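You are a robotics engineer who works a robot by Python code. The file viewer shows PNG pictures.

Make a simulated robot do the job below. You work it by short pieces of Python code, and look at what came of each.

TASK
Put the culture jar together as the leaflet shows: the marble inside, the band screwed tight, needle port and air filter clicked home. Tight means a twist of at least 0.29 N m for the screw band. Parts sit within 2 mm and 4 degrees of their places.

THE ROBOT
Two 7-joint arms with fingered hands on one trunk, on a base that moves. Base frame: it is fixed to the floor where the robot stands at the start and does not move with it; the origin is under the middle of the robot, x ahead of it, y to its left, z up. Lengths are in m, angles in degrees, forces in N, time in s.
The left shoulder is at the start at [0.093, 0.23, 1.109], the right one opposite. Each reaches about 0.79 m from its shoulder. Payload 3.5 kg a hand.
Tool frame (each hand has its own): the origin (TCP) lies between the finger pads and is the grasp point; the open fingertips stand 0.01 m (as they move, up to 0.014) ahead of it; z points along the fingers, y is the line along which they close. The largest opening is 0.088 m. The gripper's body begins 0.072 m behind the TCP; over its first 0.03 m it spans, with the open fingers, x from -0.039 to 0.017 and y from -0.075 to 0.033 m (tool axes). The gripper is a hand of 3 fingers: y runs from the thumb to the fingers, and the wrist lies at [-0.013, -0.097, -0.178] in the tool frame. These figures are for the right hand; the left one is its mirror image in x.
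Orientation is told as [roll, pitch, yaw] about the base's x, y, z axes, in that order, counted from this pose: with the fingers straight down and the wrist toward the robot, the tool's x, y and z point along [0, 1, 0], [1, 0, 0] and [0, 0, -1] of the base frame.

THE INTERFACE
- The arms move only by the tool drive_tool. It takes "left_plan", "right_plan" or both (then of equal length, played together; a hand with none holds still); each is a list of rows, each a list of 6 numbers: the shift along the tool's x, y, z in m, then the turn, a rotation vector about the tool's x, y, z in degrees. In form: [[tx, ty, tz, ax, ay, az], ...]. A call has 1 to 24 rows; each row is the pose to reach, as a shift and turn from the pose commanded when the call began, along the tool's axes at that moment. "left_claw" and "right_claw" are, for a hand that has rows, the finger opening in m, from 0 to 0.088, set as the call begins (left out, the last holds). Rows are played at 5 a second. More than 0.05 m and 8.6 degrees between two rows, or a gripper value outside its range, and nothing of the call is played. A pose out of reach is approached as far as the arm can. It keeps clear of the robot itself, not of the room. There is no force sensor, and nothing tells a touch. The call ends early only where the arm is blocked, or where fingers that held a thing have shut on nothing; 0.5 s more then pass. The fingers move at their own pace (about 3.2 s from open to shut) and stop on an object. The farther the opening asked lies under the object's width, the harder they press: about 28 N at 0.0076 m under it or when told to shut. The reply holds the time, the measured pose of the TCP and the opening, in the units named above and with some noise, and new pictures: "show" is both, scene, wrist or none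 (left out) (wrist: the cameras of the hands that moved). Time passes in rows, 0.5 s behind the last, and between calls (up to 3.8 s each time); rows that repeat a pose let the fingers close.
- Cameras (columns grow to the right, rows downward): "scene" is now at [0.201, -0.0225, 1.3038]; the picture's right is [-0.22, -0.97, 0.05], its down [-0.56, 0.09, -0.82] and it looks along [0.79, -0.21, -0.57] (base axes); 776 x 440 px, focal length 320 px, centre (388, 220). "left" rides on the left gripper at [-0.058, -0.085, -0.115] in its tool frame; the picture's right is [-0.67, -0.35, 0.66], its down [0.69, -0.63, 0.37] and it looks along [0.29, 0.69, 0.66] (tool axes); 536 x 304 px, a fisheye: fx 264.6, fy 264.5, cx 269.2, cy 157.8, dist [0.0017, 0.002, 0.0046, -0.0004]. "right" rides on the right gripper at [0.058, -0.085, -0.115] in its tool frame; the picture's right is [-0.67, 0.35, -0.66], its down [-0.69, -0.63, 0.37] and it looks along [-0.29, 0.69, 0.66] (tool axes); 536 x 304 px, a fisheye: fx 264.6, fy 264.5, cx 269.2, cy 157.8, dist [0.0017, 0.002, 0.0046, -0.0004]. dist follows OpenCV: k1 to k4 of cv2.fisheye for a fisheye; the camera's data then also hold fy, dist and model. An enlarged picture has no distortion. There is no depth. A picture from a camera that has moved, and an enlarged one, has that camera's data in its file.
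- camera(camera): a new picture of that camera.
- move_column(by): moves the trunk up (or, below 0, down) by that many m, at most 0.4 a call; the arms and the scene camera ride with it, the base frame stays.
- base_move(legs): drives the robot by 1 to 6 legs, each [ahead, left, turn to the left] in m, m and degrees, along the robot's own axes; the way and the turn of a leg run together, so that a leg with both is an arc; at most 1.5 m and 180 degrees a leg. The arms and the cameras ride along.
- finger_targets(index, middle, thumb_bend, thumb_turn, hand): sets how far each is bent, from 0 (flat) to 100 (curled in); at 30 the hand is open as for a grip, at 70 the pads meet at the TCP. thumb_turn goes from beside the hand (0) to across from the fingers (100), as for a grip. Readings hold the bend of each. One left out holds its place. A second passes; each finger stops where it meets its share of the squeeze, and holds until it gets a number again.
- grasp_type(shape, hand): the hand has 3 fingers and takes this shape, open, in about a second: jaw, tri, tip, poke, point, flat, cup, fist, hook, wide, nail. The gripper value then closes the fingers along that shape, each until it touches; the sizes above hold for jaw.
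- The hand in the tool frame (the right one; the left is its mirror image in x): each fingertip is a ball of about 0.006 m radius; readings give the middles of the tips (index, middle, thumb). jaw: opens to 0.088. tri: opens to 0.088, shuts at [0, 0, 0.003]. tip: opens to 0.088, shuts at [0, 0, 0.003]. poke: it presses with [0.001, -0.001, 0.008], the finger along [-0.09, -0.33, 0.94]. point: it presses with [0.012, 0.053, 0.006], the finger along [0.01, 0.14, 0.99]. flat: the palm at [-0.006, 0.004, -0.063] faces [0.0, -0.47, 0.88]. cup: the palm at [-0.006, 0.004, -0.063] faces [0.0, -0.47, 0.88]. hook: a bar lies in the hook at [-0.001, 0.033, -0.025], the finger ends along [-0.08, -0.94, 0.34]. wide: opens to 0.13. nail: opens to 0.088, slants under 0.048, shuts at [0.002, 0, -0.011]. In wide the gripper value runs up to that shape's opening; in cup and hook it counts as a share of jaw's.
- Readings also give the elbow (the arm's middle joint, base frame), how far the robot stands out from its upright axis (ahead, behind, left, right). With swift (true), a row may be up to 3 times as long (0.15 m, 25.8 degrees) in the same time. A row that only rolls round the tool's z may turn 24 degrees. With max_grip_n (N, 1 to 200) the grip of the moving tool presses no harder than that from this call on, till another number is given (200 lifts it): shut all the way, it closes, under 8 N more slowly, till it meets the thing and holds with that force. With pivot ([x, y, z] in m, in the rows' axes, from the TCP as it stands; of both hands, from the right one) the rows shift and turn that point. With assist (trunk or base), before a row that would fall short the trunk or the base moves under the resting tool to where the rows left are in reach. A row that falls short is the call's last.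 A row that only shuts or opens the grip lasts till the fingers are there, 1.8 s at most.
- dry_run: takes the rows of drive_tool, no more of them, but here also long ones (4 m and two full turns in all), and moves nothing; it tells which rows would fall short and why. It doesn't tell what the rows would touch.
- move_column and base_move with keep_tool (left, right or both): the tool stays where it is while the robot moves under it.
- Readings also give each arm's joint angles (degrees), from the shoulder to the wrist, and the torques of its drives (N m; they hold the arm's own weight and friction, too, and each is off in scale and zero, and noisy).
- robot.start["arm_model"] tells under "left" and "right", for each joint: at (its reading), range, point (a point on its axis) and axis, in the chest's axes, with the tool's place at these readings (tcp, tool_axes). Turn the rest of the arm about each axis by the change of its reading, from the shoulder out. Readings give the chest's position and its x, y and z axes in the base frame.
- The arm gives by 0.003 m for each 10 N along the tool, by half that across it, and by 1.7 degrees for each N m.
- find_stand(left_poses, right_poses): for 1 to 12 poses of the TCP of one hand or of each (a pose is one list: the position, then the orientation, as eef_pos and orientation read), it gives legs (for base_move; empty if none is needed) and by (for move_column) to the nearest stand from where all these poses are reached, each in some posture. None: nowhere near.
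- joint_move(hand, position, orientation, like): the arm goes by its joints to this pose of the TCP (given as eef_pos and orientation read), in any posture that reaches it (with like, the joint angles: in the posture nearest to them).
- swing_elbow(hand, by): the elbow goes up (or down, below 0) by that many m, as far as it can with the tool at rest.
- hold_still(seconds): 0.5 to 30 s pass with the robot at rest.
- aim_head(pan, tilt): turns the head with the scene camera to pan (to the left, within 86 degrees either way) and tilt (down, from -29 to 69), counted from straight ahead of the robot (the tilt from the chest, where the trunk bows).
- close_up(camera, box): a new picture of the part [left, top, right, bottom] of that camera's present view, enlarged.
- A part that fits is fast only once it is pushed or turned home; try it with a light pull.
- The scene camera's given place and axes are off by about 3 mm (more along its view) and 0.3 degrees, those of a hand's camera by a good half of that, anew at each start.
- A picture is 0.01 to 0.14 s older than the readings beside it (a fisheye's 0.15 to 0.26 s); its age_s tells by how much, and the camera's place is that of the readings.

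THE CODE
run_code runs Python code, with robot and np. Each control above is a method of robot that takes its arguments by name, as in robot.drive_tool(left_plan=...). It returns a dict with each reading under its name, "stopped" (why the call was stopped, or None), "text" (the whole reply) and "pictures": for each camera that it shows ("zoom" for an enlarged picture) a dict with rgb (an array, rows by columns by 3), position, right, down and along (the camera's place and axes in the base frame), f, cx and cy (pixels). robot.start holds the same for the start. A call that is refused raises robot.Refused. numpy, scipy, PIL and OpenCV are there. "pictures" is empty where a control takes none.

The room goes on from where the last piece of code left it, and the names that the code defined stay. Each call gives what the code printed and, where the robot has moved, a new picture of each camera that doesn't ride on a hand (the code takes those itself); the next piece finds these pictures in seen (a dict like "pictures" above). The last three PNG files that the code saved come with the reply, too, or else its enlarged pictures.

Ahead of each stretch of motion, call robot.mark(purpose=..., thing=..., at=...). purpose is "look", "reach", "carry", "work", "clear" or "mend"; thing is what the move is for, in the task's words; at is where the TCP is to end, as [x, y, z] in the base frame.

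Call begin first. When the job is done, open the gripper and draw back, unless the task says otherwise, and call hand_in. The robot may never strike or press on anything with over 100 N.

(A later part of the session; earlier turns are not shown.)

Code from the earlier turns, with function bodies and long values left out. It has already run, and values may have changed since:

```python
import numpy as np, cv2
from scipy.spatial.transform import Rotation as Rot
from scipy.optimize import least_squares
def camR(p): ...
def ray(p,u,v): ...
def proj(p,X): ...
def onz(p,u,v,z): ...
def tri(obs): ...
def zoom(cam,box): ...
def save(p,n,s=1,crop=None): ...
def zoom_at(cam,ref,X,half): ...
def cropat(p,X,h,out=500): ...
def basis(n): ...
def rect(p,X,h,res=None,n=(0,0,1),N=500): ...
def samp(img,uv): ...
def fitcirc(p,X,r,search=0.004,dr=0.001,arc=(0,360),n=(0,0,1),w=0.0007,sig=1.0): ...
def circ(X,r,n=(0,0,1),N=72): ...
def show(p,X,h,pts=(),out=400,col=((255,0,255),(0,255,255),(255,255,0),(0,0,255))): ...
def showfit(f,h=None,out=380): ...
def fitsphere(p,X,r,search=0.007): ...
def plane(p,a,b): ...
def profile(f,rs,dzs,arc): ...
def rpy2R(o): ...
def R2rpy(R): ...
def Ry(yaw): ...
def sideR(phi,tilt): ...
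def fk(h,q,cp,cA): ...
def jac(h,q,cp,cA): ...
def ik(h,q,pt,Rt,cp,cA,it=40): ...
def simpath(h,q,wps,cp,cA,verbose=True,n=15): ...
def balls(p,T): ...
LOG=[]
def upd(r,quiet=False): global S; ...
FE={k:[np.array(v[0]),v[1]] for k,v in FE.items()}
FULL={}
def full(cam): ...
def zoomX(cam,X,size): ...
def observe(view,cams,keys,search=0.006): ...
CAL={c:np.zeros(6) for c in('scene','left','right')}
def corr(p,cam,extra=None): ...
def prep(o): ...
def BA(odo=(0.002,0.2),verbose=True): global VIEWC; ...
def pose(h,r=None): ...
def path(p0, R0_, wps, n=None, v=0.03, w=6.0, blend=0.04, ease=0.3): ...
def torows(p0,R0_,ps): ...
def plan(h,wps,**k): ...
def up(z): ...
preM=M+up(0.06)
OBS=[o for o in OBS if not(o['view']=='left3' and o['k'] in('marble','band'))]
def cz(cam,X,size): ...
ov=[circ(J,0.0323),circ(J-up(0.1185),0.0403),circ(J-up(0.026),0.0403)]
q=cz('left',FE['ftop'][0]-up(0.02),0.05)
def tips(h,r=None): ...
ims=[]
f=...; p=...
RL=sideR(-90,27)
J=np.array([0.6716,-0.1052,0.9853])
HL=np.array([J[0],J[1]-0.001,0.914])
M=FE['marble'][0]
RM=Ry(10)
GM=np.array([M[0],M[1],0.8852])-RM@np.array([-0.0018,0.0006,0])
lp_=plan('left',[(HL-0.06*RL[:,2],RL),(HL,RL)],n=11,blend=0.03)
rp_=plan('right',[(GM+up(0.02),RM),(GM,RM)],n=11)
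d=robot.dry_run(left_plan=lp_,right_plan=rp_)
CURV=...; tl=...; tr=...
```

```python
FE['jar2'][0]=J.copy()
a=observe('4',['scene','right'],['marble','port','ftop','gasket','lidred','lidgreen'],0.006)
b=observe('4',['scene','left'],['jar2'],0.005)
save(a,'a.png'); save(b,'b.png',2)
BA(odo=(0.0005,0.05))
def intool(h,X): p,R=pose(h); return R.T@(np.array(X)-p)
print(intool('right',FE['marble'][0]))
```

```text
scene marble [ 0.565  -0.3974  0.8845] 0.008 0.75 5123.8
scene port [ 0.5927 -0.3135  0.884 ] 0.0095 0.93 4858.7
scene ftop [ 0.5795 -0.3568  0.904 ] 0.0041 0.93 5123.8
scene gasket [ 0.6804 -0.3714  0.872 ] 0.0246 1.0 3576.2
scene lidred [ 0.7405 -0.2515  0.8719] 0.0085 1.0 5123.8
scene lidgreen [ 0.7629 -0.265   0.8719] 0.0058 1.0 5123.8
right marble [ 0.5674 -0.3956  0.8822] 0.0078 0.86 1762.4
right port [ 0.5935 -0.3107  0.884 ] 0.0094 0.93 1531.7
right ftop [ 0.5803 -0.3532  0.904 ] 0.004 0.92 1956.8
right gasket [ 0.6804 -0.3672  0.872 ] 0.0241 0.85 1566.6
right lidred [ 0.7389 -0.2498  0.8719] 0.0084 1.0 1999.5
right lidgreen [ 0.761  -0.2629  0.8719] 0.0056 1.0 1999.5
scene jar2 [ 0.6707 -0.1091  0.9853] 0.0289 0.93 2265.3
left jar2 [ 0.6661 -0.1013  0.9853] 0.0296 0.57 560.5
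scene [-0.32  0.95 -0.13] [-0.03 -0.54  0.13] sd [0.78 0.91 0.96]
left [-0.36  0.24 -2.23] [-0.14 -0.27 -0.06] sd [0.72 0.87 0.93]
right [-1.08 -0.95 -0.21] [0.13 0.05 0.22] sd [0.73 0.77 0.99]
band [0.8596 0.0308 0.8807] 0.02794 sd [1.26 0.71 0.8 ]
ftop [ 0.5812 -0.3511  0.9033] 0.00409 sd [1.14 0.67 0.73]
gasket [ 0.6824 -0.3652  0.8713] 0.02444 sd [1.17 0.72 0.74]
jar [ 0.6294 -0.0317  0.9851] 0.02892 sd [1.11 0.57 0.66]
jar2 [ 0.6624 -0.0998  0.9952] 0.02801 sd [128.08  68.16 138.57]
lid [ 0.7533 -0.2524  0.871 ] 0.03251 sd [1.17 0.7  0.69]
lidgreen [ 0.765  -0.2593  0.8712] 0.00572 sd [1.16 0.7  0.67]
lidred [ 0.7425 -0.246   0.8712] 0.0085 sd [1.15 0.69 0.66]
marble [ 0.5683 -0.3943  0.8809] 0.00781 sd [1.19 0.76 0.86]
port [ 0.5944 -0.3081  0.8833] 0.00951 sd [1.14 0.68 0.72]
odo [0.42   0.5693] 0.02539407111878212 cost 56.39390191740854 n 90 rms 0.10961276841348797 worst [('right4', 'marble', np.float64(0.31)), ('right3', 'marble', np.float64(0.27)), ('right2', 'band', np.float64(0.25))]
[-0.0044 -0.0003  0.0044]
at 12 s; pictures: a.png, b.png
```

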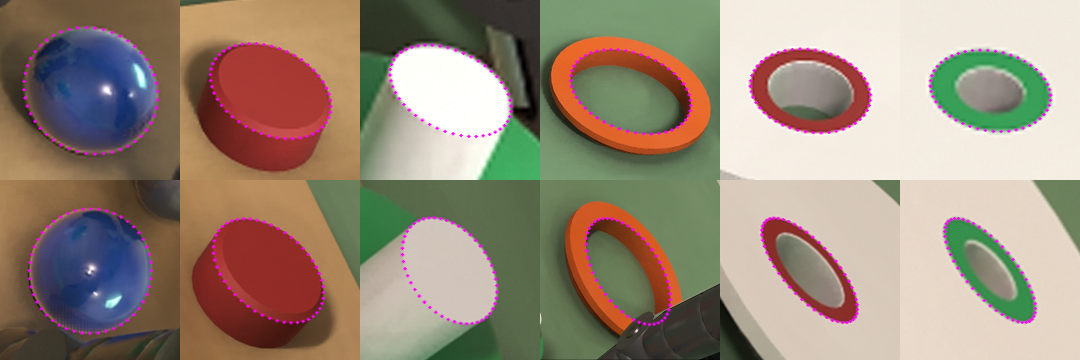

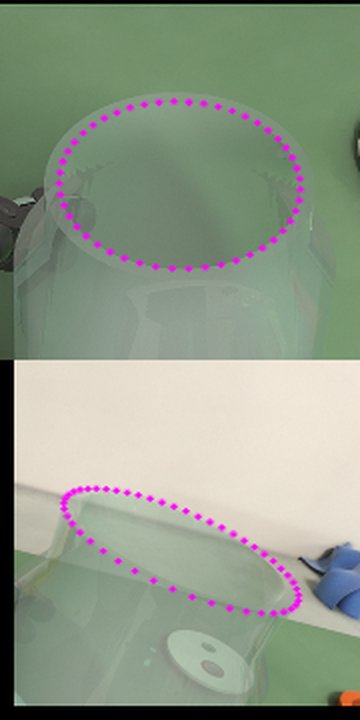

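```python
OBS=[o for o in OBS if o['k']!='jar2']
robot.mark(purpose='reach',thing='marble (right hand) and jar (left hand)',at=[0.5683,-0.3923,0.885])
r=upd(robot.drive_tool(left_plan=[[0]*6]*2,right_plan=[[-0.0022,-0.0004,0.0003,0,0,0]]*2,left_claw=0.0,right_claw=0.0,max_grip_n=8))
```

```text
t 12.4 stopped: None
left [0.6725, -0.1064, 0.9131] [-63.1, 0.2, 0.0] w 0.0925 q [73.8, 19.4, -66.0, 103.3, 27.0, -60.3, 147.4] elb [0.5592, 0.3455, 0.9513] 
   tips [[-0.0055, 0.0523, 0.0017], [0.0086, 0.0519, 0.0037], [-0.0004, -0.0555, -0.0013]] tau [13.44, 0.36, 5.78, 2.69, -0.24, 0.46, -0.04]
right [0.5691, -0.3922, 0.8845] [0.2, 0.0, 9.8] w 0.0153 q [79.0, 131.4, -96.4, 121.4, 120.3, -26.6, -9.1] elb [0.2224, -0.404, 1.2067] 
   tips [[0.0041, 0.0119, 0.0028], [-0.0092, 0.012, 0.0029], [-0.0005, -0.015, 0.0025]] tau [1.64, 5.36, 5.0, -1.48, 0.06, 0.2, 0.01]
{"left joints allow a turn about the tool's z of": [330.0, -60.0], "right joints allow a turn about the tool's z of": [0.0, -60.0]}
at 13 s; pictures: scene
```

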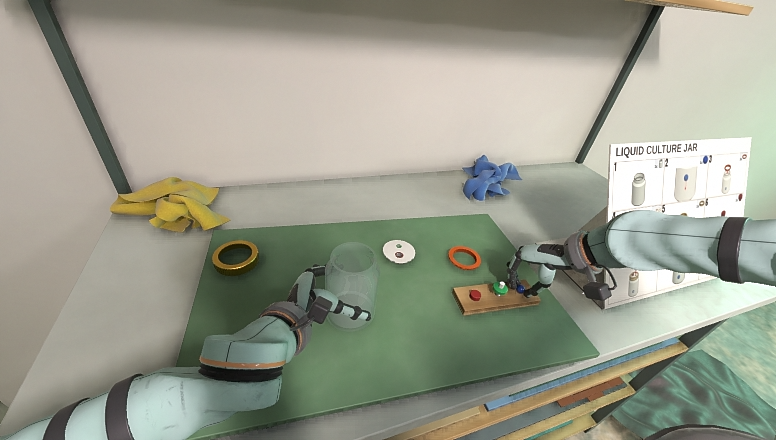

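```python
c=robot.camera(camera='right'); print(c.keys(), c['text'])
print(robot.dry_run(left_plan=[[0]*6],right_plan=[[0]*6])['text'])
CURV='5'
for c in CAL: full(c)
M=FE['marble'][0]
save(np.hstack([show(cz('scene',M,0.03),M,0.03,[],500),show(cz('right',M,0.03),M,0.03,[],500),show(cz('scene',J-up(.05),0.08),J-up(.05),0.08,[circ(J,0.0324)],500)]),'a.png')
save(np.hstack([FULL['left']['rgb'],FULL['right']['rgb']]),'b.png',1.4)
```

```text
dict_keys(['stopped', 'text', 'taken', 'pictures']) taken
every row is in reach
left fingertips at the last pose, as now bent (base frame): [[0.72, -0.112, 0.916], [0.72, -0.105, 0.904], [0.62, -0.108, 0.913]]
right fingertips at the last pose, as now bent (base frame): [[0.577, -0.387, 0.882], [0.578, -0.401, 0.882], [0.554, -0.397, 0.884]]
at 13 s; pictures: scene, a.png, b.png
```

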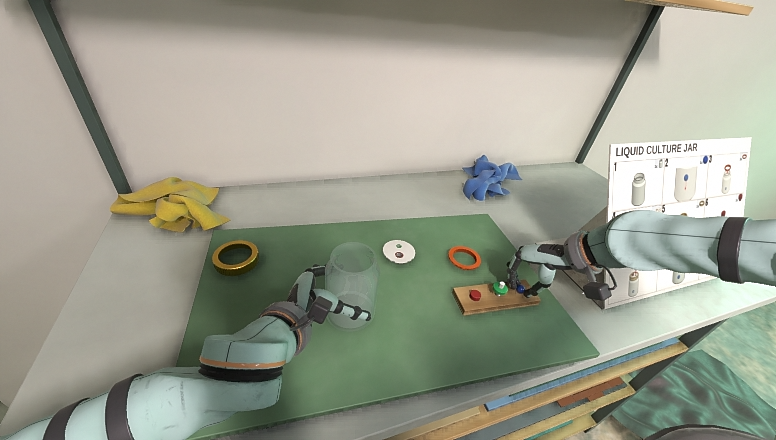

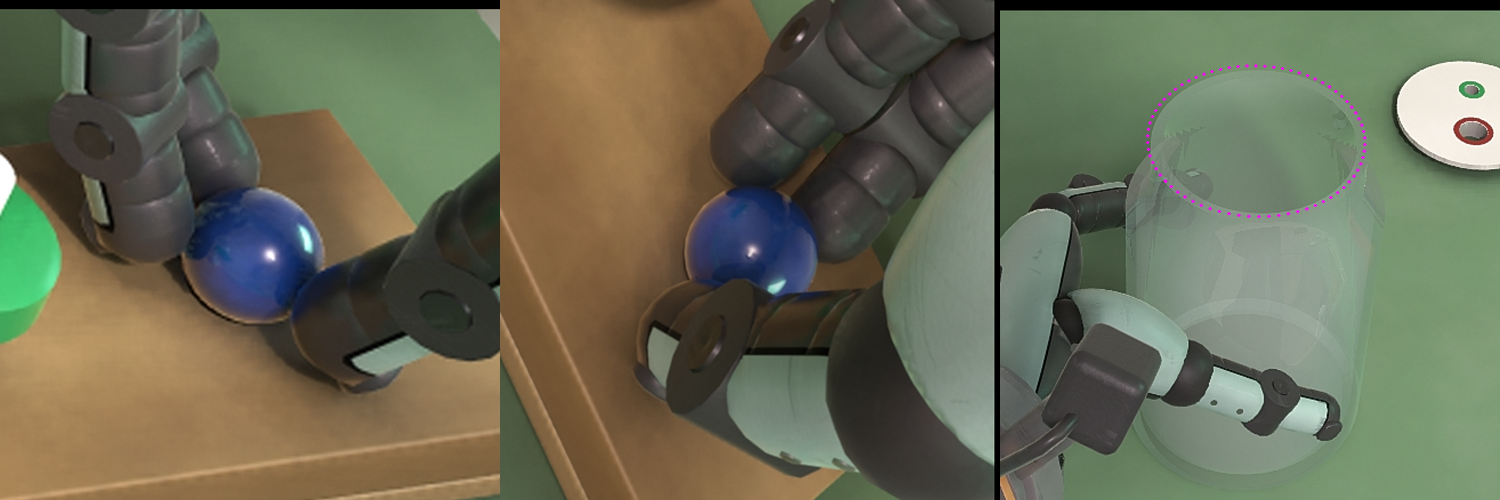

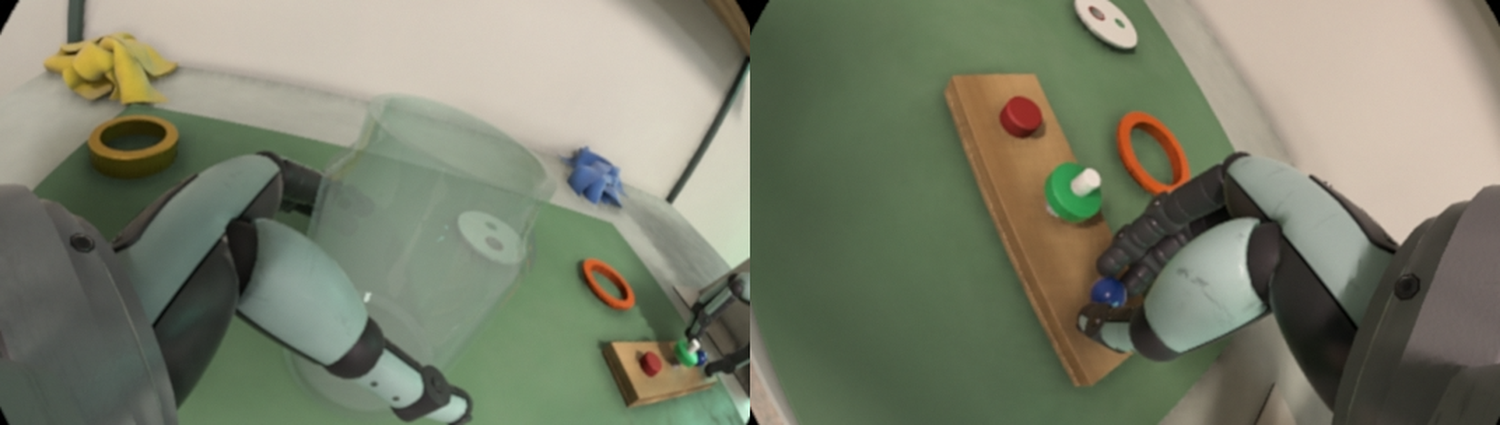

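```python
a=observe('5',['scene','left','right'],['port','ftop','gasket','lidred','lidgreen','band'],0.008)
BA(odo=(0.0005,0.05),verbose=False)
p=cz('scene',J,0.045); f1=fitcirc(p,J,0.0325,search=0.004,dr=0.0003); print(f1['X'],f1['r'],f1['frac'])
p=cz('scene',J-up(0.122),0.05); f2=fitcirc(p,J-up(0.122)+[0.003,-0.003,0],0.0403,search=0.005,dr=0.0003); print('bottom',f2['X'],f2['r'],f2['frac'])
tl=np.array([[0.72, -0.112, 0.916], [0.72, -0.105, 0.904], [0.62, -0.108, 0.913]])
p=cz('scene',J-up(.07),0.07); Jm=f1['X']*0.4+0.6*(f2['X']-[0.003,-0.0013,0]); Jm[2]=0.915
save(np.hstack([showfit(f1,0.045,500),showfit(f2,0.05,500)]),'a.png')
q=cz('left',J-up(0.03),0.03)
save(np.hstack([show(p,Jm,0.075,[circ(Jm,0.0403)]+balls(p,tl),750),show(q,J-up(0.03),0.075,[circ(Jm,0.0403),circ(f1['X'],0.0325)],750)]),'b.png')
```

```text
scene port [ 0.593  -0.3147  0.8833] 0.0096 0.93 4858.7
scene ftop [ 0.5796 -0.3581  0.9033] 0.0041 0.95 5123.8
scene gasket [ 0.6816 -0.3728  0.8713] 0.0247 0.99 3576.2
scene lidred [ 0.7419 -0.2525  0.8712] 0.0086 1.0 5123.8
scene lidgreen [ 0.7643 -0.2661  0.8712] 0.0058 1.0 5123.8
scene band [0.8583 0.0246 0.8807] 0.0279 1.0 2905.2
left port [ 0.5958 -0.3104  0.8833] 0.0095 0.63 1344.4
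left ftop [ 0.5826 -0.3538  0.9033] 0.0042 0.9 1540.3
left gasket [ 0.684  -0.3685  0.8713] 0.0246 0.93 1519.0
left lidred [ 0.7444 -0.2485  0.8712] 0.0086 0.99 1999.5
left lidgreen [ 0.7669 -0.262   0.8712] 0.0058 0.99 1999.5
left band [0.8615 0.0284 0.8807] 0.0279 0.97 1008.0
right port [ 0.5942 -0.31    0.8833] 0.0095 0.94 1555.5
right ftop [ 0.5812 -0.3529  0.9033] 0.0041 0.95 1988.7
right gasket [ 0.6824 -0.367   0.8713] 0.0244 1.0 1582.4
right lidred [ 0.7408 -0.2484  0.8712] 0.0084 1.0 1999.5
right lidgreen [ 0.7631 -0.2615  0.8712] 0.0057 1.0 1999.5
odo [0.3492 0.6162] 0.020574827495917016 cost 63.93627600605358 n 105 rms 0.11338833518175546 worst [('right4', 'marble', np.float64(0.31)), ('right3', 'marble', np.float64(0.28)), ('right2', 'band', np.float64(0.27))]
[ 0.6692 -0.1055  0.9853] 0.032475208384473805 0.925
bottom [ 0.6721 -0.1068  0.8633] 0.04028068500478962 0.65
at 13 s; pictures: a.png, b.png
```

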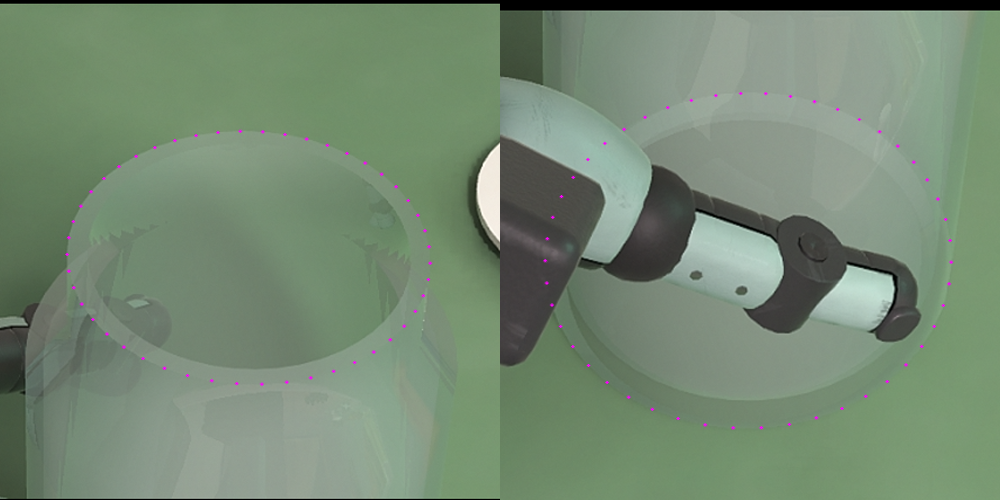

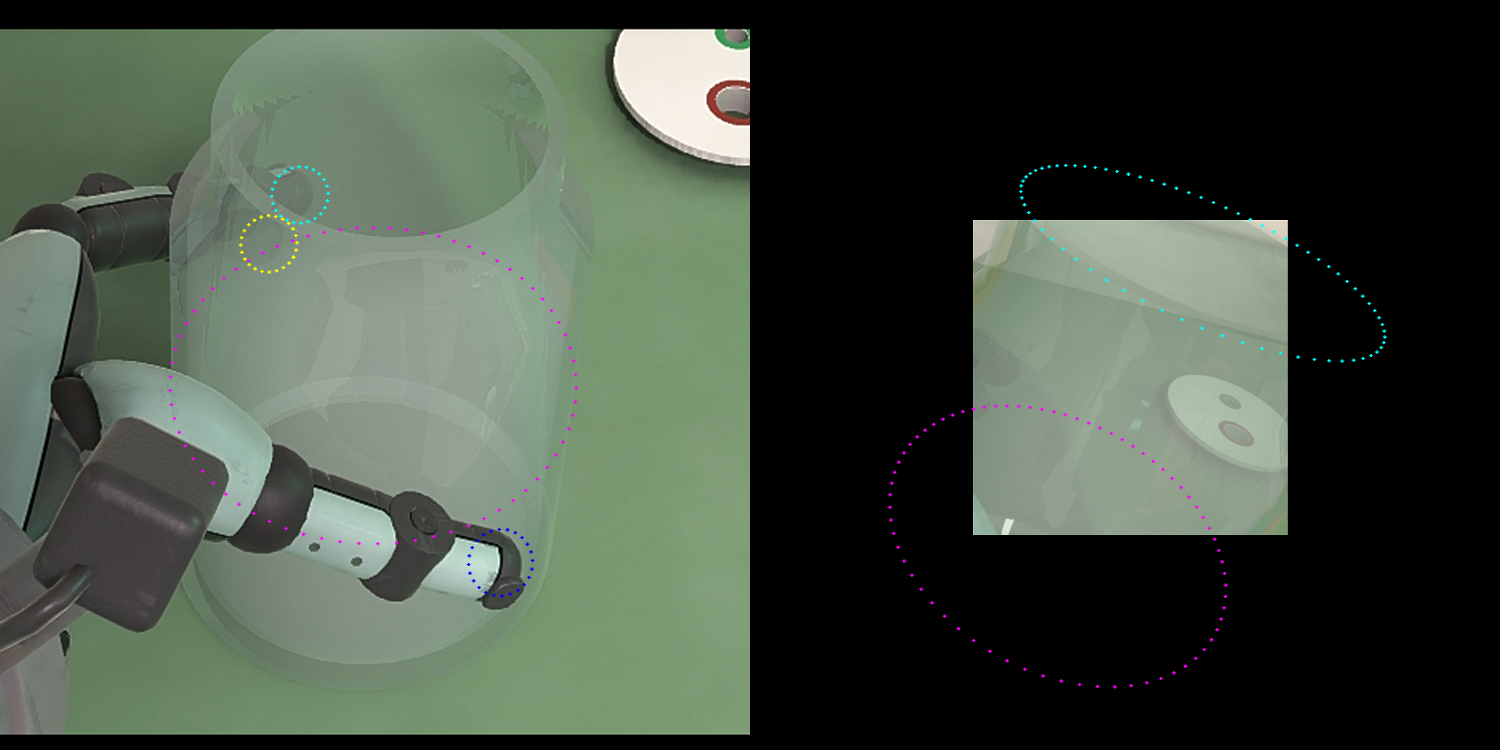

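```python
J=np.array([0.6692,-0.1055,0.9852]); FE['jar3']=[J.copy(),0.0289]; FE['rim3']=[J.copy(),0.0325]; FE.pop('jar2',None)
def go(h,wps,claw=None,grip=None,check=True,**k):
    rows=plan(h,wps,**k); a={h+'_plan':rows}
    if check:
        d=robot.dry_run(**a)
        if 'every row is in reach' not in d['text']: print(d['text']); raise RuntimeError('out of reach')
    if claw is not None: a[h+'_claw']=claw
    if grip is not None: a['max_grip_n']=grip
    return upd(robot.drive_tool(**a))
def mark(pu,th,at): robot.mark(purpose=pu,thing=th,at=[round(float(x),4) for x in at])
def look(v):
    global CURV; CURV=v
    for c in CAL: full(c)
p0,R_=pose('right'); RJ=Ry(50); T=J+up(0.002)-RJ@np.array([-0.002,-0.001,0])
wps=[(p0+up(0.07),Ry(14)),(np.array([0.64,-0.19,1.035]),Ry(42)),(T+up(0.04),RJ),(T,RJ)]
simpath('right',S['right_joint angles'],[('w',)+w for w in wps],S['chest position'],S['chest axes'])
mark('carry','marble',T); r=go('right',wps,blend=0.03,n=19); print(T)
look('6')
save(np.hstack([show(cz(c,J,0.05),J+up(0.005),h,[circ(J,0.0325)],520) for c,h in(('scene',0.055),('left',0.075),('right',0.055))]),'a.png')
```

```text
w [ 84. 135. -88. 119. 133. -44. -11.] err 0.0001 elbow [ 0.2  -0.4   1.21] wrist [ 0.48 -0.43  1.13]
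  w [ 90. 108. -62. 123. 133. -66.  14.] err 0.0 elbow [ 0.34 -0.42  1.19] wrist [ 0.58 -0.26  1.21]
  w [ 94.  90. -62. 120. 125. -68.  23.] err 0.0001 elbow [ 0.43 -0.4   1.17] wrist [ 0.62 -0.19  1.21]
  w [ 89.  90. -64. 122. 118. -62.  22.] err 0.0 elbow [ 0.43 -0.4   1.16] wrist [ 0.62 -0.19  1.17]
right rows 19 max step 0.0289 3.5
t 16.8 stopped: None
left [0.6722, -0.1065, 0.9131] [-63.1, 0.2, 0.0] w 0.081 q [73.7, 19.3, -66.0, 103.3, 26.8, -60.5, 147.4] elb [0.558, 0.344, 0.949] 
   tips [[-0.0048, 0.0478, 0.0023], [0.0084, 0.0446, 0.0034], [0.0013, -0.051, -0.0002]] tau [14.03, 0.67, 6.52, 1.93, -0.51, 0.2, 0.01]
right [0.6638, -0.1022, 0.9873] [-0.3, 0.0, 50.4] w 0.0092 q [90.5, 91.4, -65.3, 123.7, 118.1, -61.4, 21.5] elb [0.4201, -0.3995, 1.1614] 
   tips [[0.0046, 0.0095, 0.0035], [-0.0096, 0.0091, 0.0044], [-0.0005, -0.0127, 0.0017]] tau [9.6, 3.89, 5.46, -1.65, -0.07, 0.31, 0.01]
{"right joints allow a turn about the tool's z of": [140.0, -60.0]}
[ 0.6683 -0.1034  0.9872]
at 17 s; pictures: scene, a.png
```

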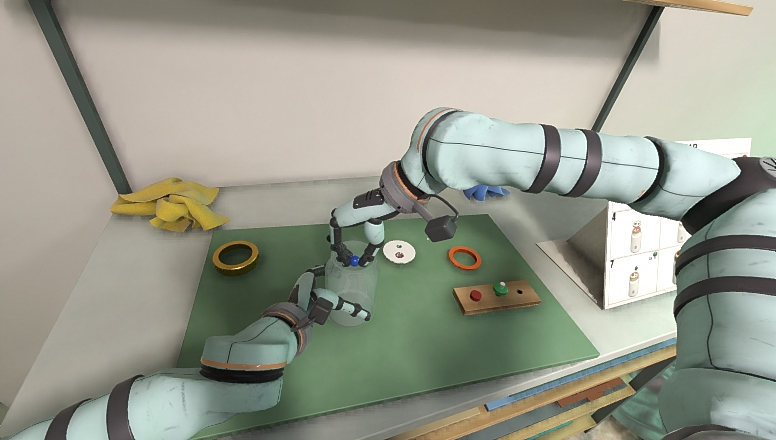

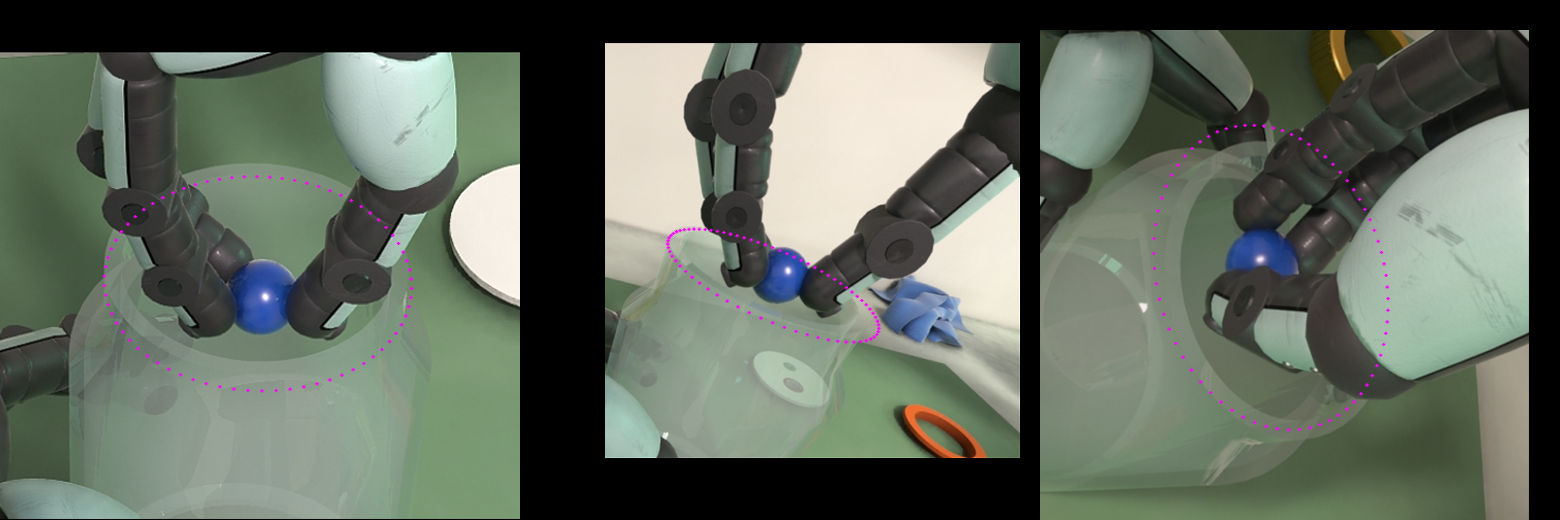

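```python
a=observe('6',['scene','left','right'],['port','ftop','gasket','lidred','lidgreen','band'],0.008)
BA(odo=(0.0005,0.05),verbose=False)
ims=[]
for c in ('scene','right','left'):
    p=cz(c,J,0.05); f1=fitcirc(p,J+[0.005,0,0],0.0325,search=0.005,dr=0.0003); print(c,f1['X'],f1['r'],f1['frac']); ims.append(showfit(f1,0.055,380))
p=cz('scene',J-up(0.122),0.05); f2=fitcirc(p,J-up(0.122)+[0.006,-0.003,0],0.0403,search=0.006,dr=0.0003); print('bottom',f2['X'],f2['r'],f2['frac']); ims.append(showfit(f2,0.055,380))
save(np.hstack(ims),'a.png')
print(robot.dry_run(left_plan=[[0]*6],right_plan=[[0]*6])['text']); print(tips('right'),tips('left'))
for l in LOG: print(l['clock'],l['chest position'],l['chest axes'],l['robot x, y, heading'])
```

```text
scene port [ 0.5927 -0.315   0.8835] 0.0096 0.95 4858.7
scene ftop [ 0.5792 -0.3584  0.9036] 0.0041 0.94 5123.8
scene gasket [ 0.6815 -0.3729  0.8715] 0.0246 0.98 3585.3
scene lidred [ 0.7418 -0.2527  0.8714] 0.0086 1.0 5123.8
scene lidgreen [ 0.7642 -0.2662  0.8714] 0.0058 1.0 5123.8
scene band [0.8581 0.0243 0.881 ] 0.0279 1.0 2905.2
left port [ 0.5952 -0.3099  0.8835] 0.0095 0.63 1344.4
left ftop [ 0.5818 -0.3527  0.9036] 0.0041 0.95 1533.8
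left gasket [ 0.6835 -0.3672  0.8715] 0.0244 0.94 1519.0
left lidred [ 0.7438 -0.248   0.8714] 0.0085 1.0 1999.5
left lidgreen [ 0.7661 -0.2614  0.8714] 0.0058 0.99 1999.5
left band [0.86   0.0278 0.881 ] 0.0278 0.97 1005.2
right band [0.8559 0.0259 0.881 ] 0.0275 0.62 1999.5
odo [0.1956 0.4928] 0.01880391308546797 cost 83.19268461385317 n 118 rms 0.13445767659682747 worst [('scene6', 'ftop', np.float64(0.41)), ('right4', 'marble', np.float64(0.38)), ('right2', 'band', np.float64(0.36))]
scene [ 0.6737 -0.1079  0.9852] 0.032460185861530017 0.6666666666666666
right [ 0.6723 -0.1078  0.9852] 0.031894833872926555 0.6166666666666667
left [ 0.6738 -0.108   0.9852] 0.03236743533682917 0.4666666666666667
bottom [ 0.6766 -0.1095  0.8632] 0.040284376796848646 0.575
every row is in reach
left fingertips at the last pose, as now bent (base frame): [[0.72, -0.112, 0.916], [0.717, -0.105, 0.904], [0.621, -0.106, 0.912]]
right fingertips at the last pose, as now bent (base frame): [[0.666, -0.094, 0.983], [0.678, -0.103, 0.983], [0.656, -0.114, 0.985]]
[[ 0.6663 -0.092   0.9838]
 [ 0.677  -0.1013  0.983 ]
 [ 0.6561 -0.1123  0.9856]] [[ 0.72   -0.1107  0.9162]
 [ 0.7168 -0.1057  0.9039]
 [ 0.6212 -0.1057  0.9122]]
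3.5 [0.2324, 0.0979, 1.0852] [[0.9754, 0.0039, -0.2204], [-0.0039, 1.0, 0.0007], [0.2204, 0.0002, 0.9754]] [0.1911, 0.0999, 0.4]
4.4 [0.2319, 0.0984, 1.0845] [[0.9755, 0.0039, -0.22], [-0.0038, 1.0, 0.0009], [0.22, 0.0, 0.9755]] [0.1909, 0.0998, 0.4]
8.9 [0.2319, 0.0983, 1.0847] [[0.9755, 0.0039, -0.2198], [-0.0038, 1.0, 0.001], [0.2198, -0.0002, 0.9756]] [0.1909, 0.0998, 0.4]
11.6 [0.2329, 0.0966, 1.0849] [[0.9752, 0.0041, -0.2211], [-0.0038, 1.0, 0.0018], [0.2211, -0.0009, 0.9752]] [0.1909, 0.0998, 0.4]
12.4 [0.2329, 0.0966, 1.085] [[0.9753, 0.0041, -0.2211], [-0.0038, 1.0, 0.0018], [0.2211, -0.0009, 0.9753]] [0.1909, 0.0998, 0.4]
16.8 [0.2334, 0.0971, 1.0854] [[0.9752, 0.0041, -0.2211], [-0.0039, 1.0, 0.0014], [0.2211, -0.0005, 0.9753]] [0.191, 0.0998, 0.4]
at 17 s; pictures: scene, a.png
```

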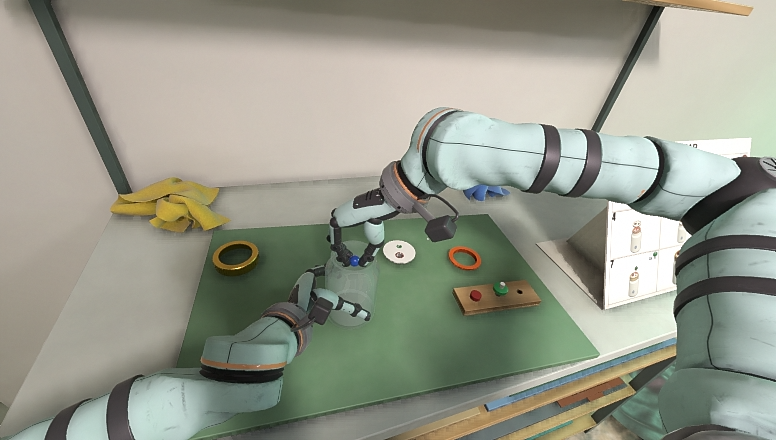

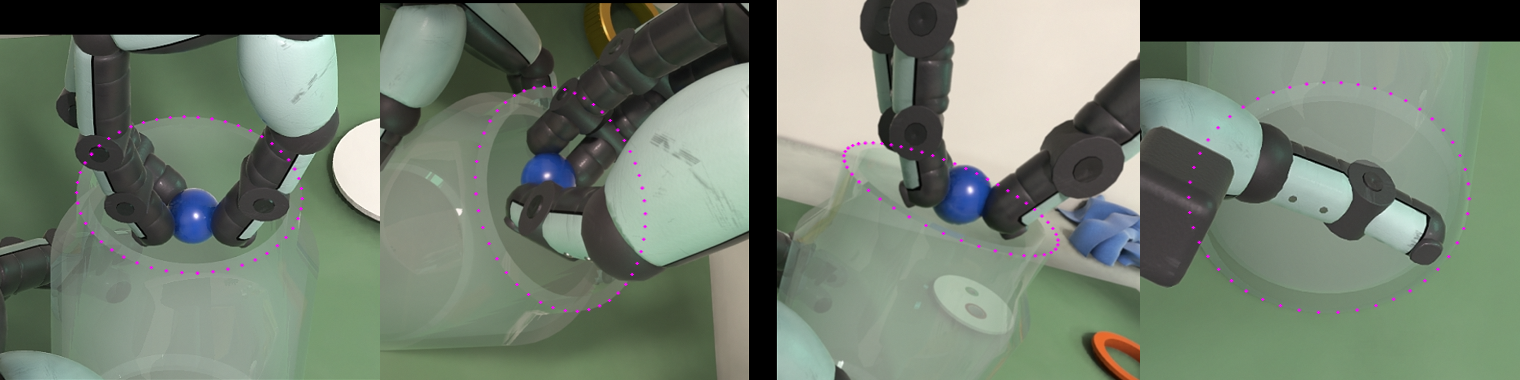

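```python
MNT={}
for h in('left','right'):
    p,R=pose(h,robot.start); c=robot.start['pictures'][h]; MNT[h]=(R.T@(c['position']-p),R.T@camR(c))
def campose(h,c):
    c=c.get('raw',c); R=camR(c)@MNT[h][1].T; return c['position']-R@MNT[h][0],R
def sync():
    # settled tool poses, read from the hand cameras' data
    global S; S=dict(S)
    for h in('left','right'):
        p,R=campose(h,full(h)); S[h+'_eef_pos']=list(p); S[h+'_orientation']=list(R2rpy(R))
sync(); print(np.array(S['right_eef_pos']),np.array(S['right_orientation']))
J=np.array([0.6737,-0.1079,0.9852]); T=J+up(0.000)-RJ@np.array([-0.002,-0.001,0])
mark('carry','marble',T); r=go('right',[(T,RJ)],n=3); print(T)
if np.linalg.norm(pose('right')[0]-T)<0.004:
    mark('clear','marble',T+up(0.03))
    r=upd(robot.drive_tool(right_plan=[[0]*6,[0]*6,[0,0,-0.008,0,0,0],[0,0,-0.022,0,0,0],[0,0,-0.032,0,0,0]],right_claw=0.019))
    G=FE['gasket'][0]; RG=Ry(20); preG=G+up(0.035)-RG@np.array([-0.0012,0,0])
    mark('reach','gasket',preG)
    r=go('right',[(np.array([0.676,-0.2,1.03]),Ry(40)),(preG+up(0.05),RG),(preG,RG)],claw=0.078,blend=0.05,n=14); print(preG)
```

```text
[ 0.666  -0.1034  0.9864] [-0.2898 -0.0752 50.2746]
right rows 3 max step 0.0031 0.2
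t 17.8 stopped: None
left [0.6722, -0.1065, 0.9131] [-63.1, 0.2, 0.0] w 0.081 q [73.7, 19.3, -66.0, 103.3, 26.9, -60.5, 147.4] elb [0.558, 0.344, 0.949] 
   tips [[-0.0048, 0.0478, 0.0023], [0.0084, 0.0446, 0.0034], [0.0013, -0.051, -0.0002]] tau [13.42, 0.53, 6.2, 2.13, -0.47, 0.23, 0.0]
right [0.6714, -0.1071, 0.9849] [-0.3, 0.0, 50.4] w 0.0091 q [90.1, 90.9, -65.3, 122.1, 118.5, -61.6, 20.2] elb [0.4231, -0.4003, 1.1587] 
   tips [[0.0046, 0.0095, 0.0035], [-0.0096, 0.0091, 0.0044], [-0.0005, -0.0127, 0.0017]] tau [9.7, 5.28, 5.63, -1.43, -0.07, 0.34, -0.02]
{"right joints allow a turn about the tool's z of": [140.0, -60.0]}
[ 0.6728 -0.1058  0.9852]
t 20.1 stopped: None
left [0.6725, -0.1066, 0.9132] [-63.1, 0.2, -0.1] w 0.0809 q [73.8, 19.3, -66.0, 103.3, 26.8, -60.4, 147.4] elb [0.5589, 0.3443, 0.9503] 
   tips [[-0.0048, 0.0478, 0.0023], [0.0092, 0.043, 0.0027], [0.0007, -0.049, 0.002]] tau [12.84, 0.5, 5.56, 2.88, -0.2, 0.45, -0.02]
right [0.6713, -0.1074, 1.0184] [-0.2, 0.4, 50.4] w 0.019 q [94.0, 90.9, -63.6, 120.0, 124.5, -67.4, 21.3] elb [0.4218, -0.3976, 1.1693] 
   tips [[0.0042, 0.016, 0.004], [-0.0098, 0.0162, 0.003], [-0.0011, -0.0159, 0.0028]] tau [10.41, 3.53, 5.54, -1.75, 0.05, 0.23, -0.02]
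{"right joints allow a turn about the tool's z of": [140.0, -60.0]}
right rows 14 max step 0.0335 3.9
t 23.4 stopped: None
left [0.672, -0.1051, 0.9138] [-63.0, 0.1, 0.0] w 0.078 q [73.7, 19.4, -66.0, 103.4, 26.8, -60.4, 147.4] elb [0.5589, 0.3443, 0.9503] 
   tips [[-0.0056, 0.0459, 0.0032], [0.0085, 0.0411, 0.0041], [-0.0009, -0.0501, 0.0005]] tau [12.25, 0.4, 5.52, 2.55, -0.22, 0.42, 0.01]
right [0.6817, -0.3629, 0.9054] [0.3, -0.2, 19.7] w 0.0802 q [70.0, 111.6, -74.5, 104.9, 126.3, -39.1, -7.2] elb [0.3186, -0.4251, 1.177] 
   tips [[0.0067, 0.0448, 0.0041], [-0.009, 0.0441, 0.0043], [0.0003, -0.0463, 0.0025]] tau [6.76, 9.34, 5.91, -1.42, 0.0, 0.26, 0.03]
{"right joints allow a turn about the tool's z of": [10.0, -40.0]}
[ 0.6826 -0.3646  0.9071]
at 23 s; pictures: scene
```

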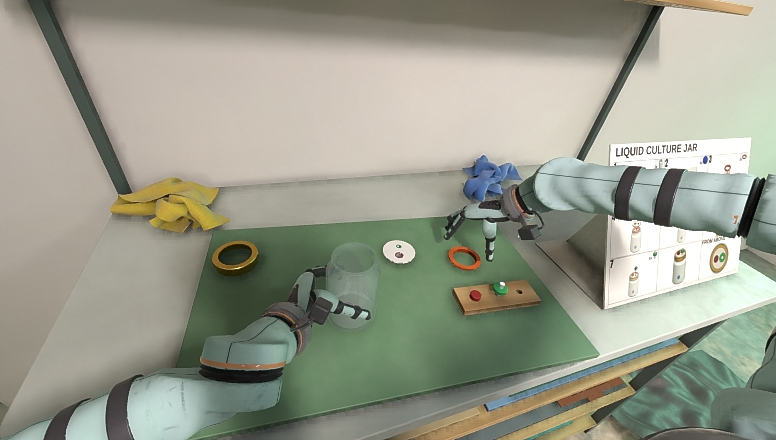

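```python
look('7'); sync()
a=observe('7',['scene','left','right'],['port','ftop','gasket','lidred','lidgreen','band'],0.008)
BA(odo=(0.0005,0.05))
p=cz('scene',J,0.05); f1=fitcirc(p,J,0.0325,search=0.008,dr=0.0003); print(f1['X'],f1['r'],f1['frac'])
p=cz('scene',J-up(0.122),0.05); f2=fitcirc(p,f1['X']-up(0.122)+[0.003,-0.0015,0],0.0403,search=0.006,dr=0.0003); print('bottom',f2['X'],f2['r'],f2['frac'])
save(np.hstack([showfit(f1,0.055,600),showfit(f2,0.065,600)]),'a.png')
save(np.hstack([FULL['left']['rgb'],FULL['right']['rgb']]),'b.png',1.4)
print(robot.dry_run(left_plan=[[0]*6],right_plan=[[0]*6])['text'])
```

```text
scene port [ 0.5923 -0.3144  0.8841] 0.0096 0.93 4858.7
scene ftop [ 0.5788 -0.3576  0.9043] 0.0041 0.93 5123.8
scene gasket [ 0.681  -0.3723  0.8721] 0.0246 0.98 3585.3
scene lidred [ 0.7414 -0.2524  0.8717] 0.0086 1.0 5123.8
scene lidgreen [ 0.7638 -0.2659  0.8718] 0.0058 1.0 5123.8
scene band [0.8584 0.0244 0.8806] 0.0279 0.99 2911.2
left port [ 0.5952 -0.3087  0.8841] 0.0095 0.64 1339.5
left ftop [ 0.5818 -0.3509  0.9043] 0.0041 0.95 1535.9
left gasket [ 0.6832 -0.3662  0.8721] 0.0244 0.96 1519.0
left lidred [ 0.7436 -0.2478  0.8717] 0.0085 1.0 1999.5
left lidgreen [ 0.7659 -0.2612  0.8718] 0.0058 1.0 1999.5
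left band [0.8612 0.0281 0.8806] 0.0279 0.93 1013.6
right port [ 0.5936 -0.3106  0.8841] 0.0094 0.74 679.3
right ftop [ 0.5804 -0.3528  0.9043] 0.004 0.89 755.3
right gasket [ 0.6811 -0.3667  0.8721] 0.0241 0.82 1114.2
right lidred [ 0.7401 -0.2489  0.8717] 0.0084 1.0 1999.5
right lidgreen [ 0.7622 -0.262   0.8718] 0.0057 1.0 1999.5
scene [-0.14  0.17  0.41] [-0.04 -0.51 -0.01] sd [0.58 0.69 0.58]
left [-0.09 -0.09 -1.8 ] [-0.15 -0.19 -0.17] sd [0.5  0.57 0.55]
right [-0.07 -1.58 -0.23] [0.09 0.1  0.08] sd [0.54 0.53 0.61]
band [0.8593 0.03   0.8807] 0.0279 sd [0.78 0.53 0.61]
ftop [ 0.5815 -0.3516  0.9045] 0.00408 sd [0.7  0.45 0.51]
gasket [ 0.6829 -0.3657  0.8722] 0.02442 sd [0.73 0.47 0.52]
jar [ 0.6295 -0.0324  0.9854] 0.02889 sd [0.69 0.39 0.56]
lid [ 0.7536 -0.2529  0.8716] 0.03249 sd [0.75 0.47 0.53]
lidgreen [ 0.7653 -0.2598  0.8718] 0.00573 sd [0.73 0.46 0.5 ]
lidred [ 0.7429 -0.2466  0.8718] 0.00851 sd [0.72 0.45 0.49]
marble [ 0.5688 -0.3948  0.8821] 0.00779 sd [0.76 0.54 0.64]
port [ 0.5947 -0.3087  0.8843] 0.0095 sd [0.7  0.44 0.52]
odo [0.1575 0.4772] 0.02187850668738796 cost 95.7070365957386 n 135 rms 0.14214138215826758 worst [('right4', 'marble', np.float64(0.39)), ('right2', 'band', np.float64(0.37)), ('scene7', 'ftop', np.float64(0.36))]
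[ 0.6696 -0.1077  0.9852] 0.03247120597322138 0.9
bottom [ 0.6723 -0.1093  0.8632] 0.040266115507287877 0.6666666666666666
every row is in reach
left fingertips at the last pose, as now bent (base frame): [[0.718, -0.112, 0.916], [0.713, -0.106, 0.903], [0.622, -0.108, 0.913]]
right fingertips at the last pose, as now bent (base frame): [[0.721, -0.343, 0.901], [0.727, -0.357, 0.901], [0.638, -0.379, 0.902]]
at 23 s; pictures: scene, a.png, b.png
```

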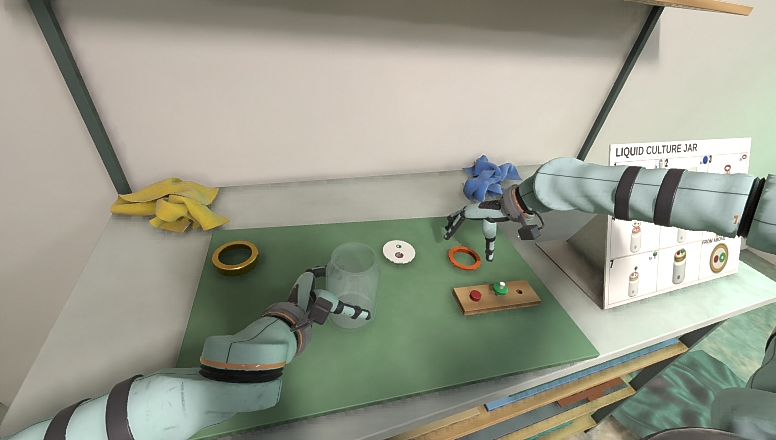

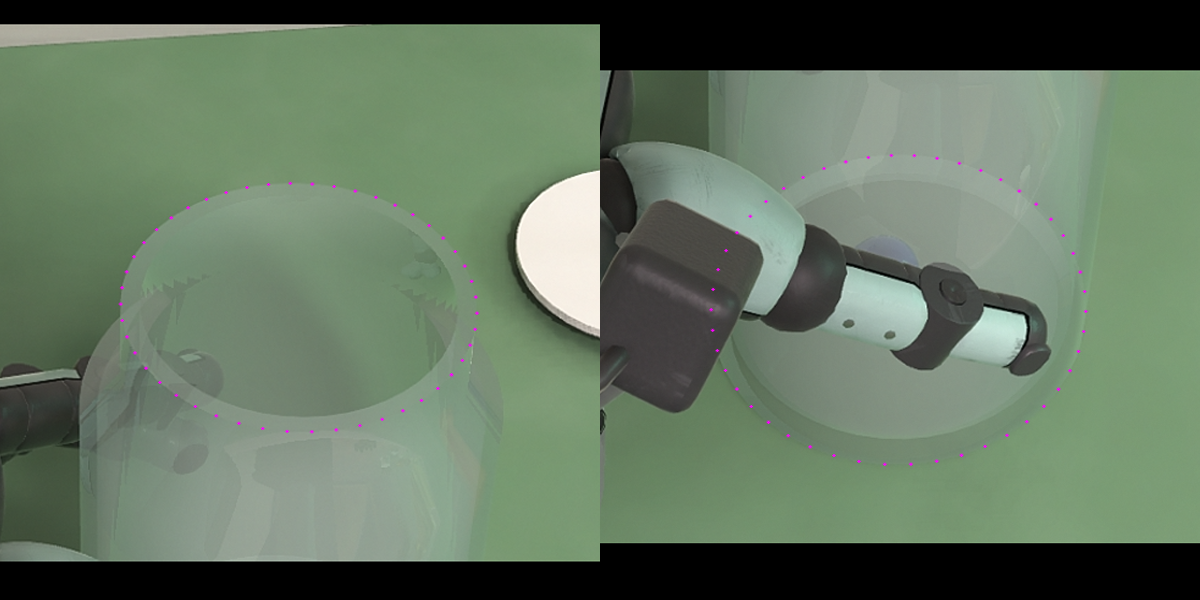

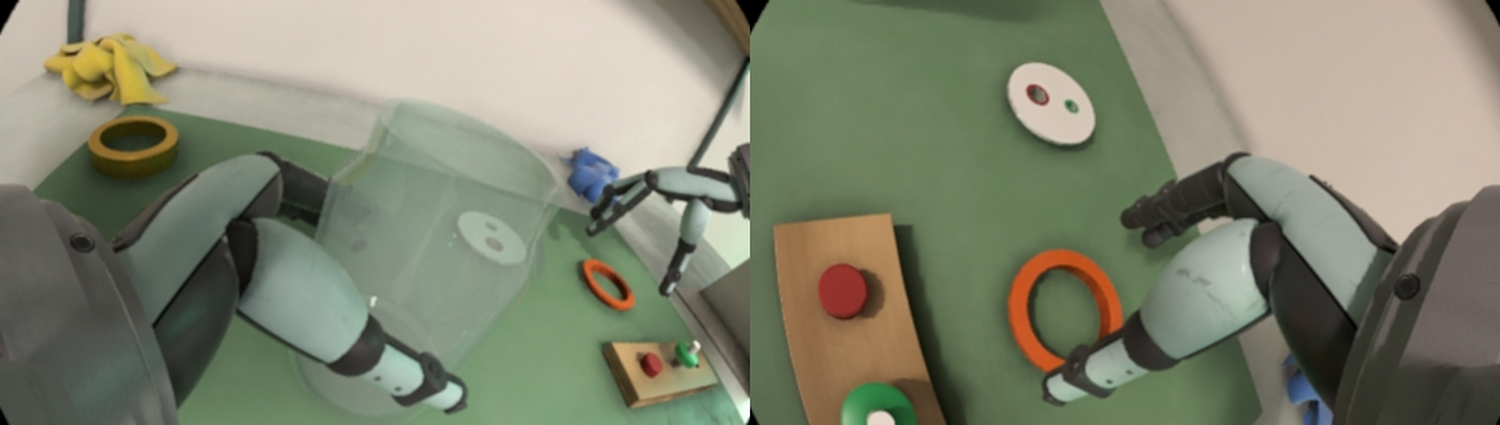

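```python
G=FE['gasket'][0]; GG=np.array([G[0],G[1],0.8745])-RG@np.array([-0.0005,-0.0005,0])
mark('reach','gasket',GG); r=go('right',[(GG,RG)],claw=0.073,n=5); print(GG)
look('8'); sync(); print(pose('right')[0],np.array(S['right_orientation']),tips('right')-G)
tr=tips('right')
save(np.hstack([show(cz(c,G,0.05),G+up(0.005),h,[circ(G,0.0324)],520) for c,h in(('scene',0.06),('left',0.085),('right',0.055))]),'a.png')
```

```text
right rows 5 max step 0.0079 0.1
t 24.8 stopped: None
left [0.672, -0.1051, 0.9138] [-63.0, 0.1, 0.0] w 0.078 q [73.7, 19.4, -66.0, 103.4, 26.8, -60.4, 147.4] elb [0.5589, 0.3443, 0.9503] 
   tips [[-0.0056, 0.0459, 0.0032], [0.0085, 0.0411, 0.0041], [-0.0009, -0.0501, 0.0005]] tau [12.31, 0.28, 5.7, 2.18, -0.24, 0.35, -0.02]
right [0.6825, -0.3663, 0.8746] [0.3, -0.2, 19.7] w 0.0753 q [67.2, 109.2, -76.2, 103.7, 125.1, -34.0, -10.5] elb [0.3281, -0.4239, 1.1682] 
   tips [[0.0045, 0.0388, 0.0047], [-0.0096, 0.0431, 0.0029], [0.0005, -0.0428, 0.0023]] tau [7.03, 10.14, 5.65, -1.37, -0.02, 0.27, 0.06]
{"right joints allow a turn about the tool's z of": [0.0, -80.0]}
[ 0.6832 -0.365   0.8745]
[ 0.6829 -0.3674  0.8737] [ 0.2195 -0.2154 19.6676] [[ 0.0351  0.0156 -0.0031]
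 [ 0.0439  0.0037 -0.0013]
 [-0.0404 -0.0157 -0.001 ]]
at 25 s; pictures: scene, a.png
```

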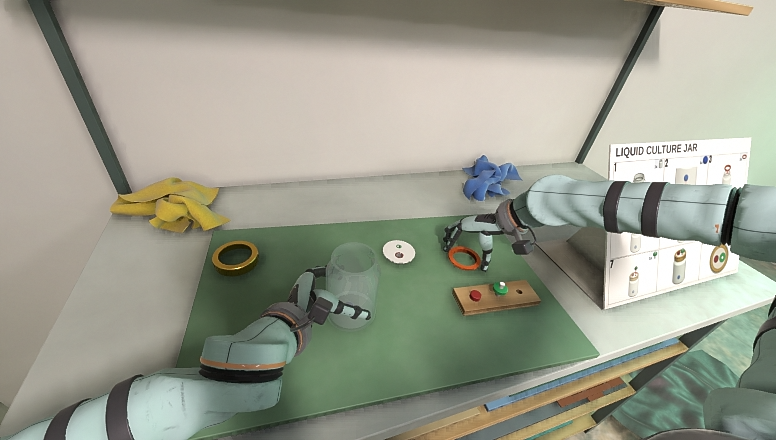

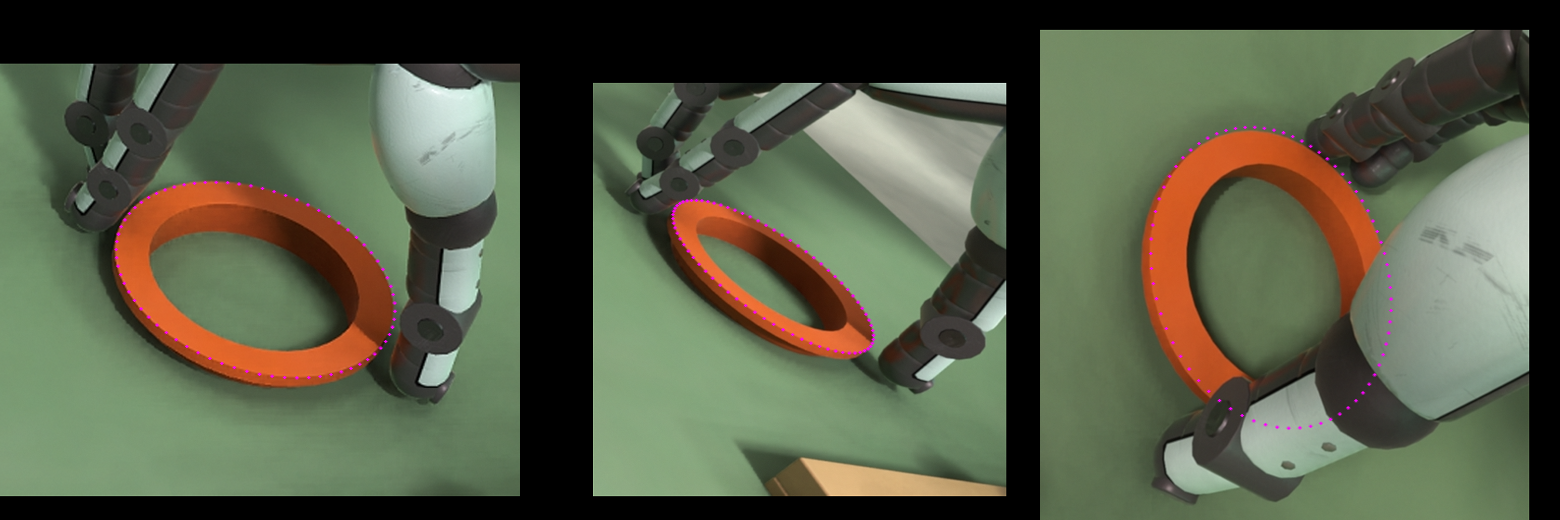

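```python
def app(C,row): return C[0]+C[1]@np.array(row[:3]),C[1]@Rot.from_rotvec(np.radians(row[3:])).as_matrix()
cp=lambda v:campose('right',[o for o in OBS if o['view']==v][0]['f']['p'])
hist=[(torows(*pose('right',LOG[1]),[(preM,Ry(10))])[0],LOG[2],cp('right3')),
(torows(*pose('right',LOG[2]),[(GM,Ry(10))])[0],LOG[3],cp('right4')),
([-0.0022,-0.0004,0.0003,0,0,0],LOG[4],cp('right5')),
(torows(*pose('right',LOG[4]),[(np.array([0.6683,-0.1034,0.9872]),Ry(50))])[0],LOG[5],cp('right6')),
(torows(*cp('right6'),[(T,Ry(50))])[0],LOG[6],None),
([0,0,-0.032,0,0,0],LOG[7],None),
(torows(*pose('right',LOG[7]),[(preG,RG)])[0],LOG[8],cp('right7')),
(torows(*cp('right7'),[(GG,RG)])[0],LOG[9],pose('right'))]
def run(x,pr=False):
    C=app(pose('right',LOG[1]),x); out=[]
    for row,l,s in hist:
        C=app(C,row)
        for m in (pose('right',l),s):
            if m is None: continue
            e=np.r_[(m[0]-C[0])*1e3,np.degrees(Rot.from_matrix(m[1]@C[1].T).as_rotvec())]; out.append(e*[1,1,1,4,4,4])
            if pr: print(l['clock'],e.round(2))
    return C if pr else np.concatenate(out)
s=least_squares(run,np.zeros(6),x_scale=[.001]*3+[.1]*3); print(s.x); C=run(s.x,True); print(C[0],R2rpy(C[1]))
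```

```text
[ 0.0004  0.0001 -0.0017 -0.1499  0.2199  0.1125]
8.9 [-1.1  -0.15  0.04 -0.02  0.18 -0.09]
8.9 [-0.24 -0.96 -0.09  0.05  0.11 -0.07]
11.6 [-0.06  1.67  0.14  0.17  0.22 -0.29]
11.6 [ 1.4  -0.98 -0.81  0.29  0.14 -0.28]
12.4 [ 1.15  1.71 -0.36  0.17  0.22 -0.29]
12.4 [ 0.35 -0.53  0.79  0.12  0.15 -0.19]
16.8 [-1.52  2.11  0.25 -0.02 -0.01  0.11]
16.8 [ 0.68  0.93 -0.63  0.05 -0.05 -0.01]
17.8 [-0.73 -0.32 -0.93 -0.15 -0.28  0.39]
20.1 [-0.86 -0.65  0.57 -0.39  0.05  0.39]
23.4 [-0.08  0.39  0.57 -0.04 -0.04  0.09]
23.4 [ 0.63  0.2   0.38 -0.16 -0.01  0.09]
24.8 [-0.02 -1.15  0.49  0.19 -0.1  -0.21]
24.8 [ 0.41 -2.28 -0.41  0.12 -0.14 -0.25]
[ 0.6825 -0.3652  0.8741] [ 0.1572 -0.0442 19.9134]
at 25 s; pictures: none, as the robot has not moved
```

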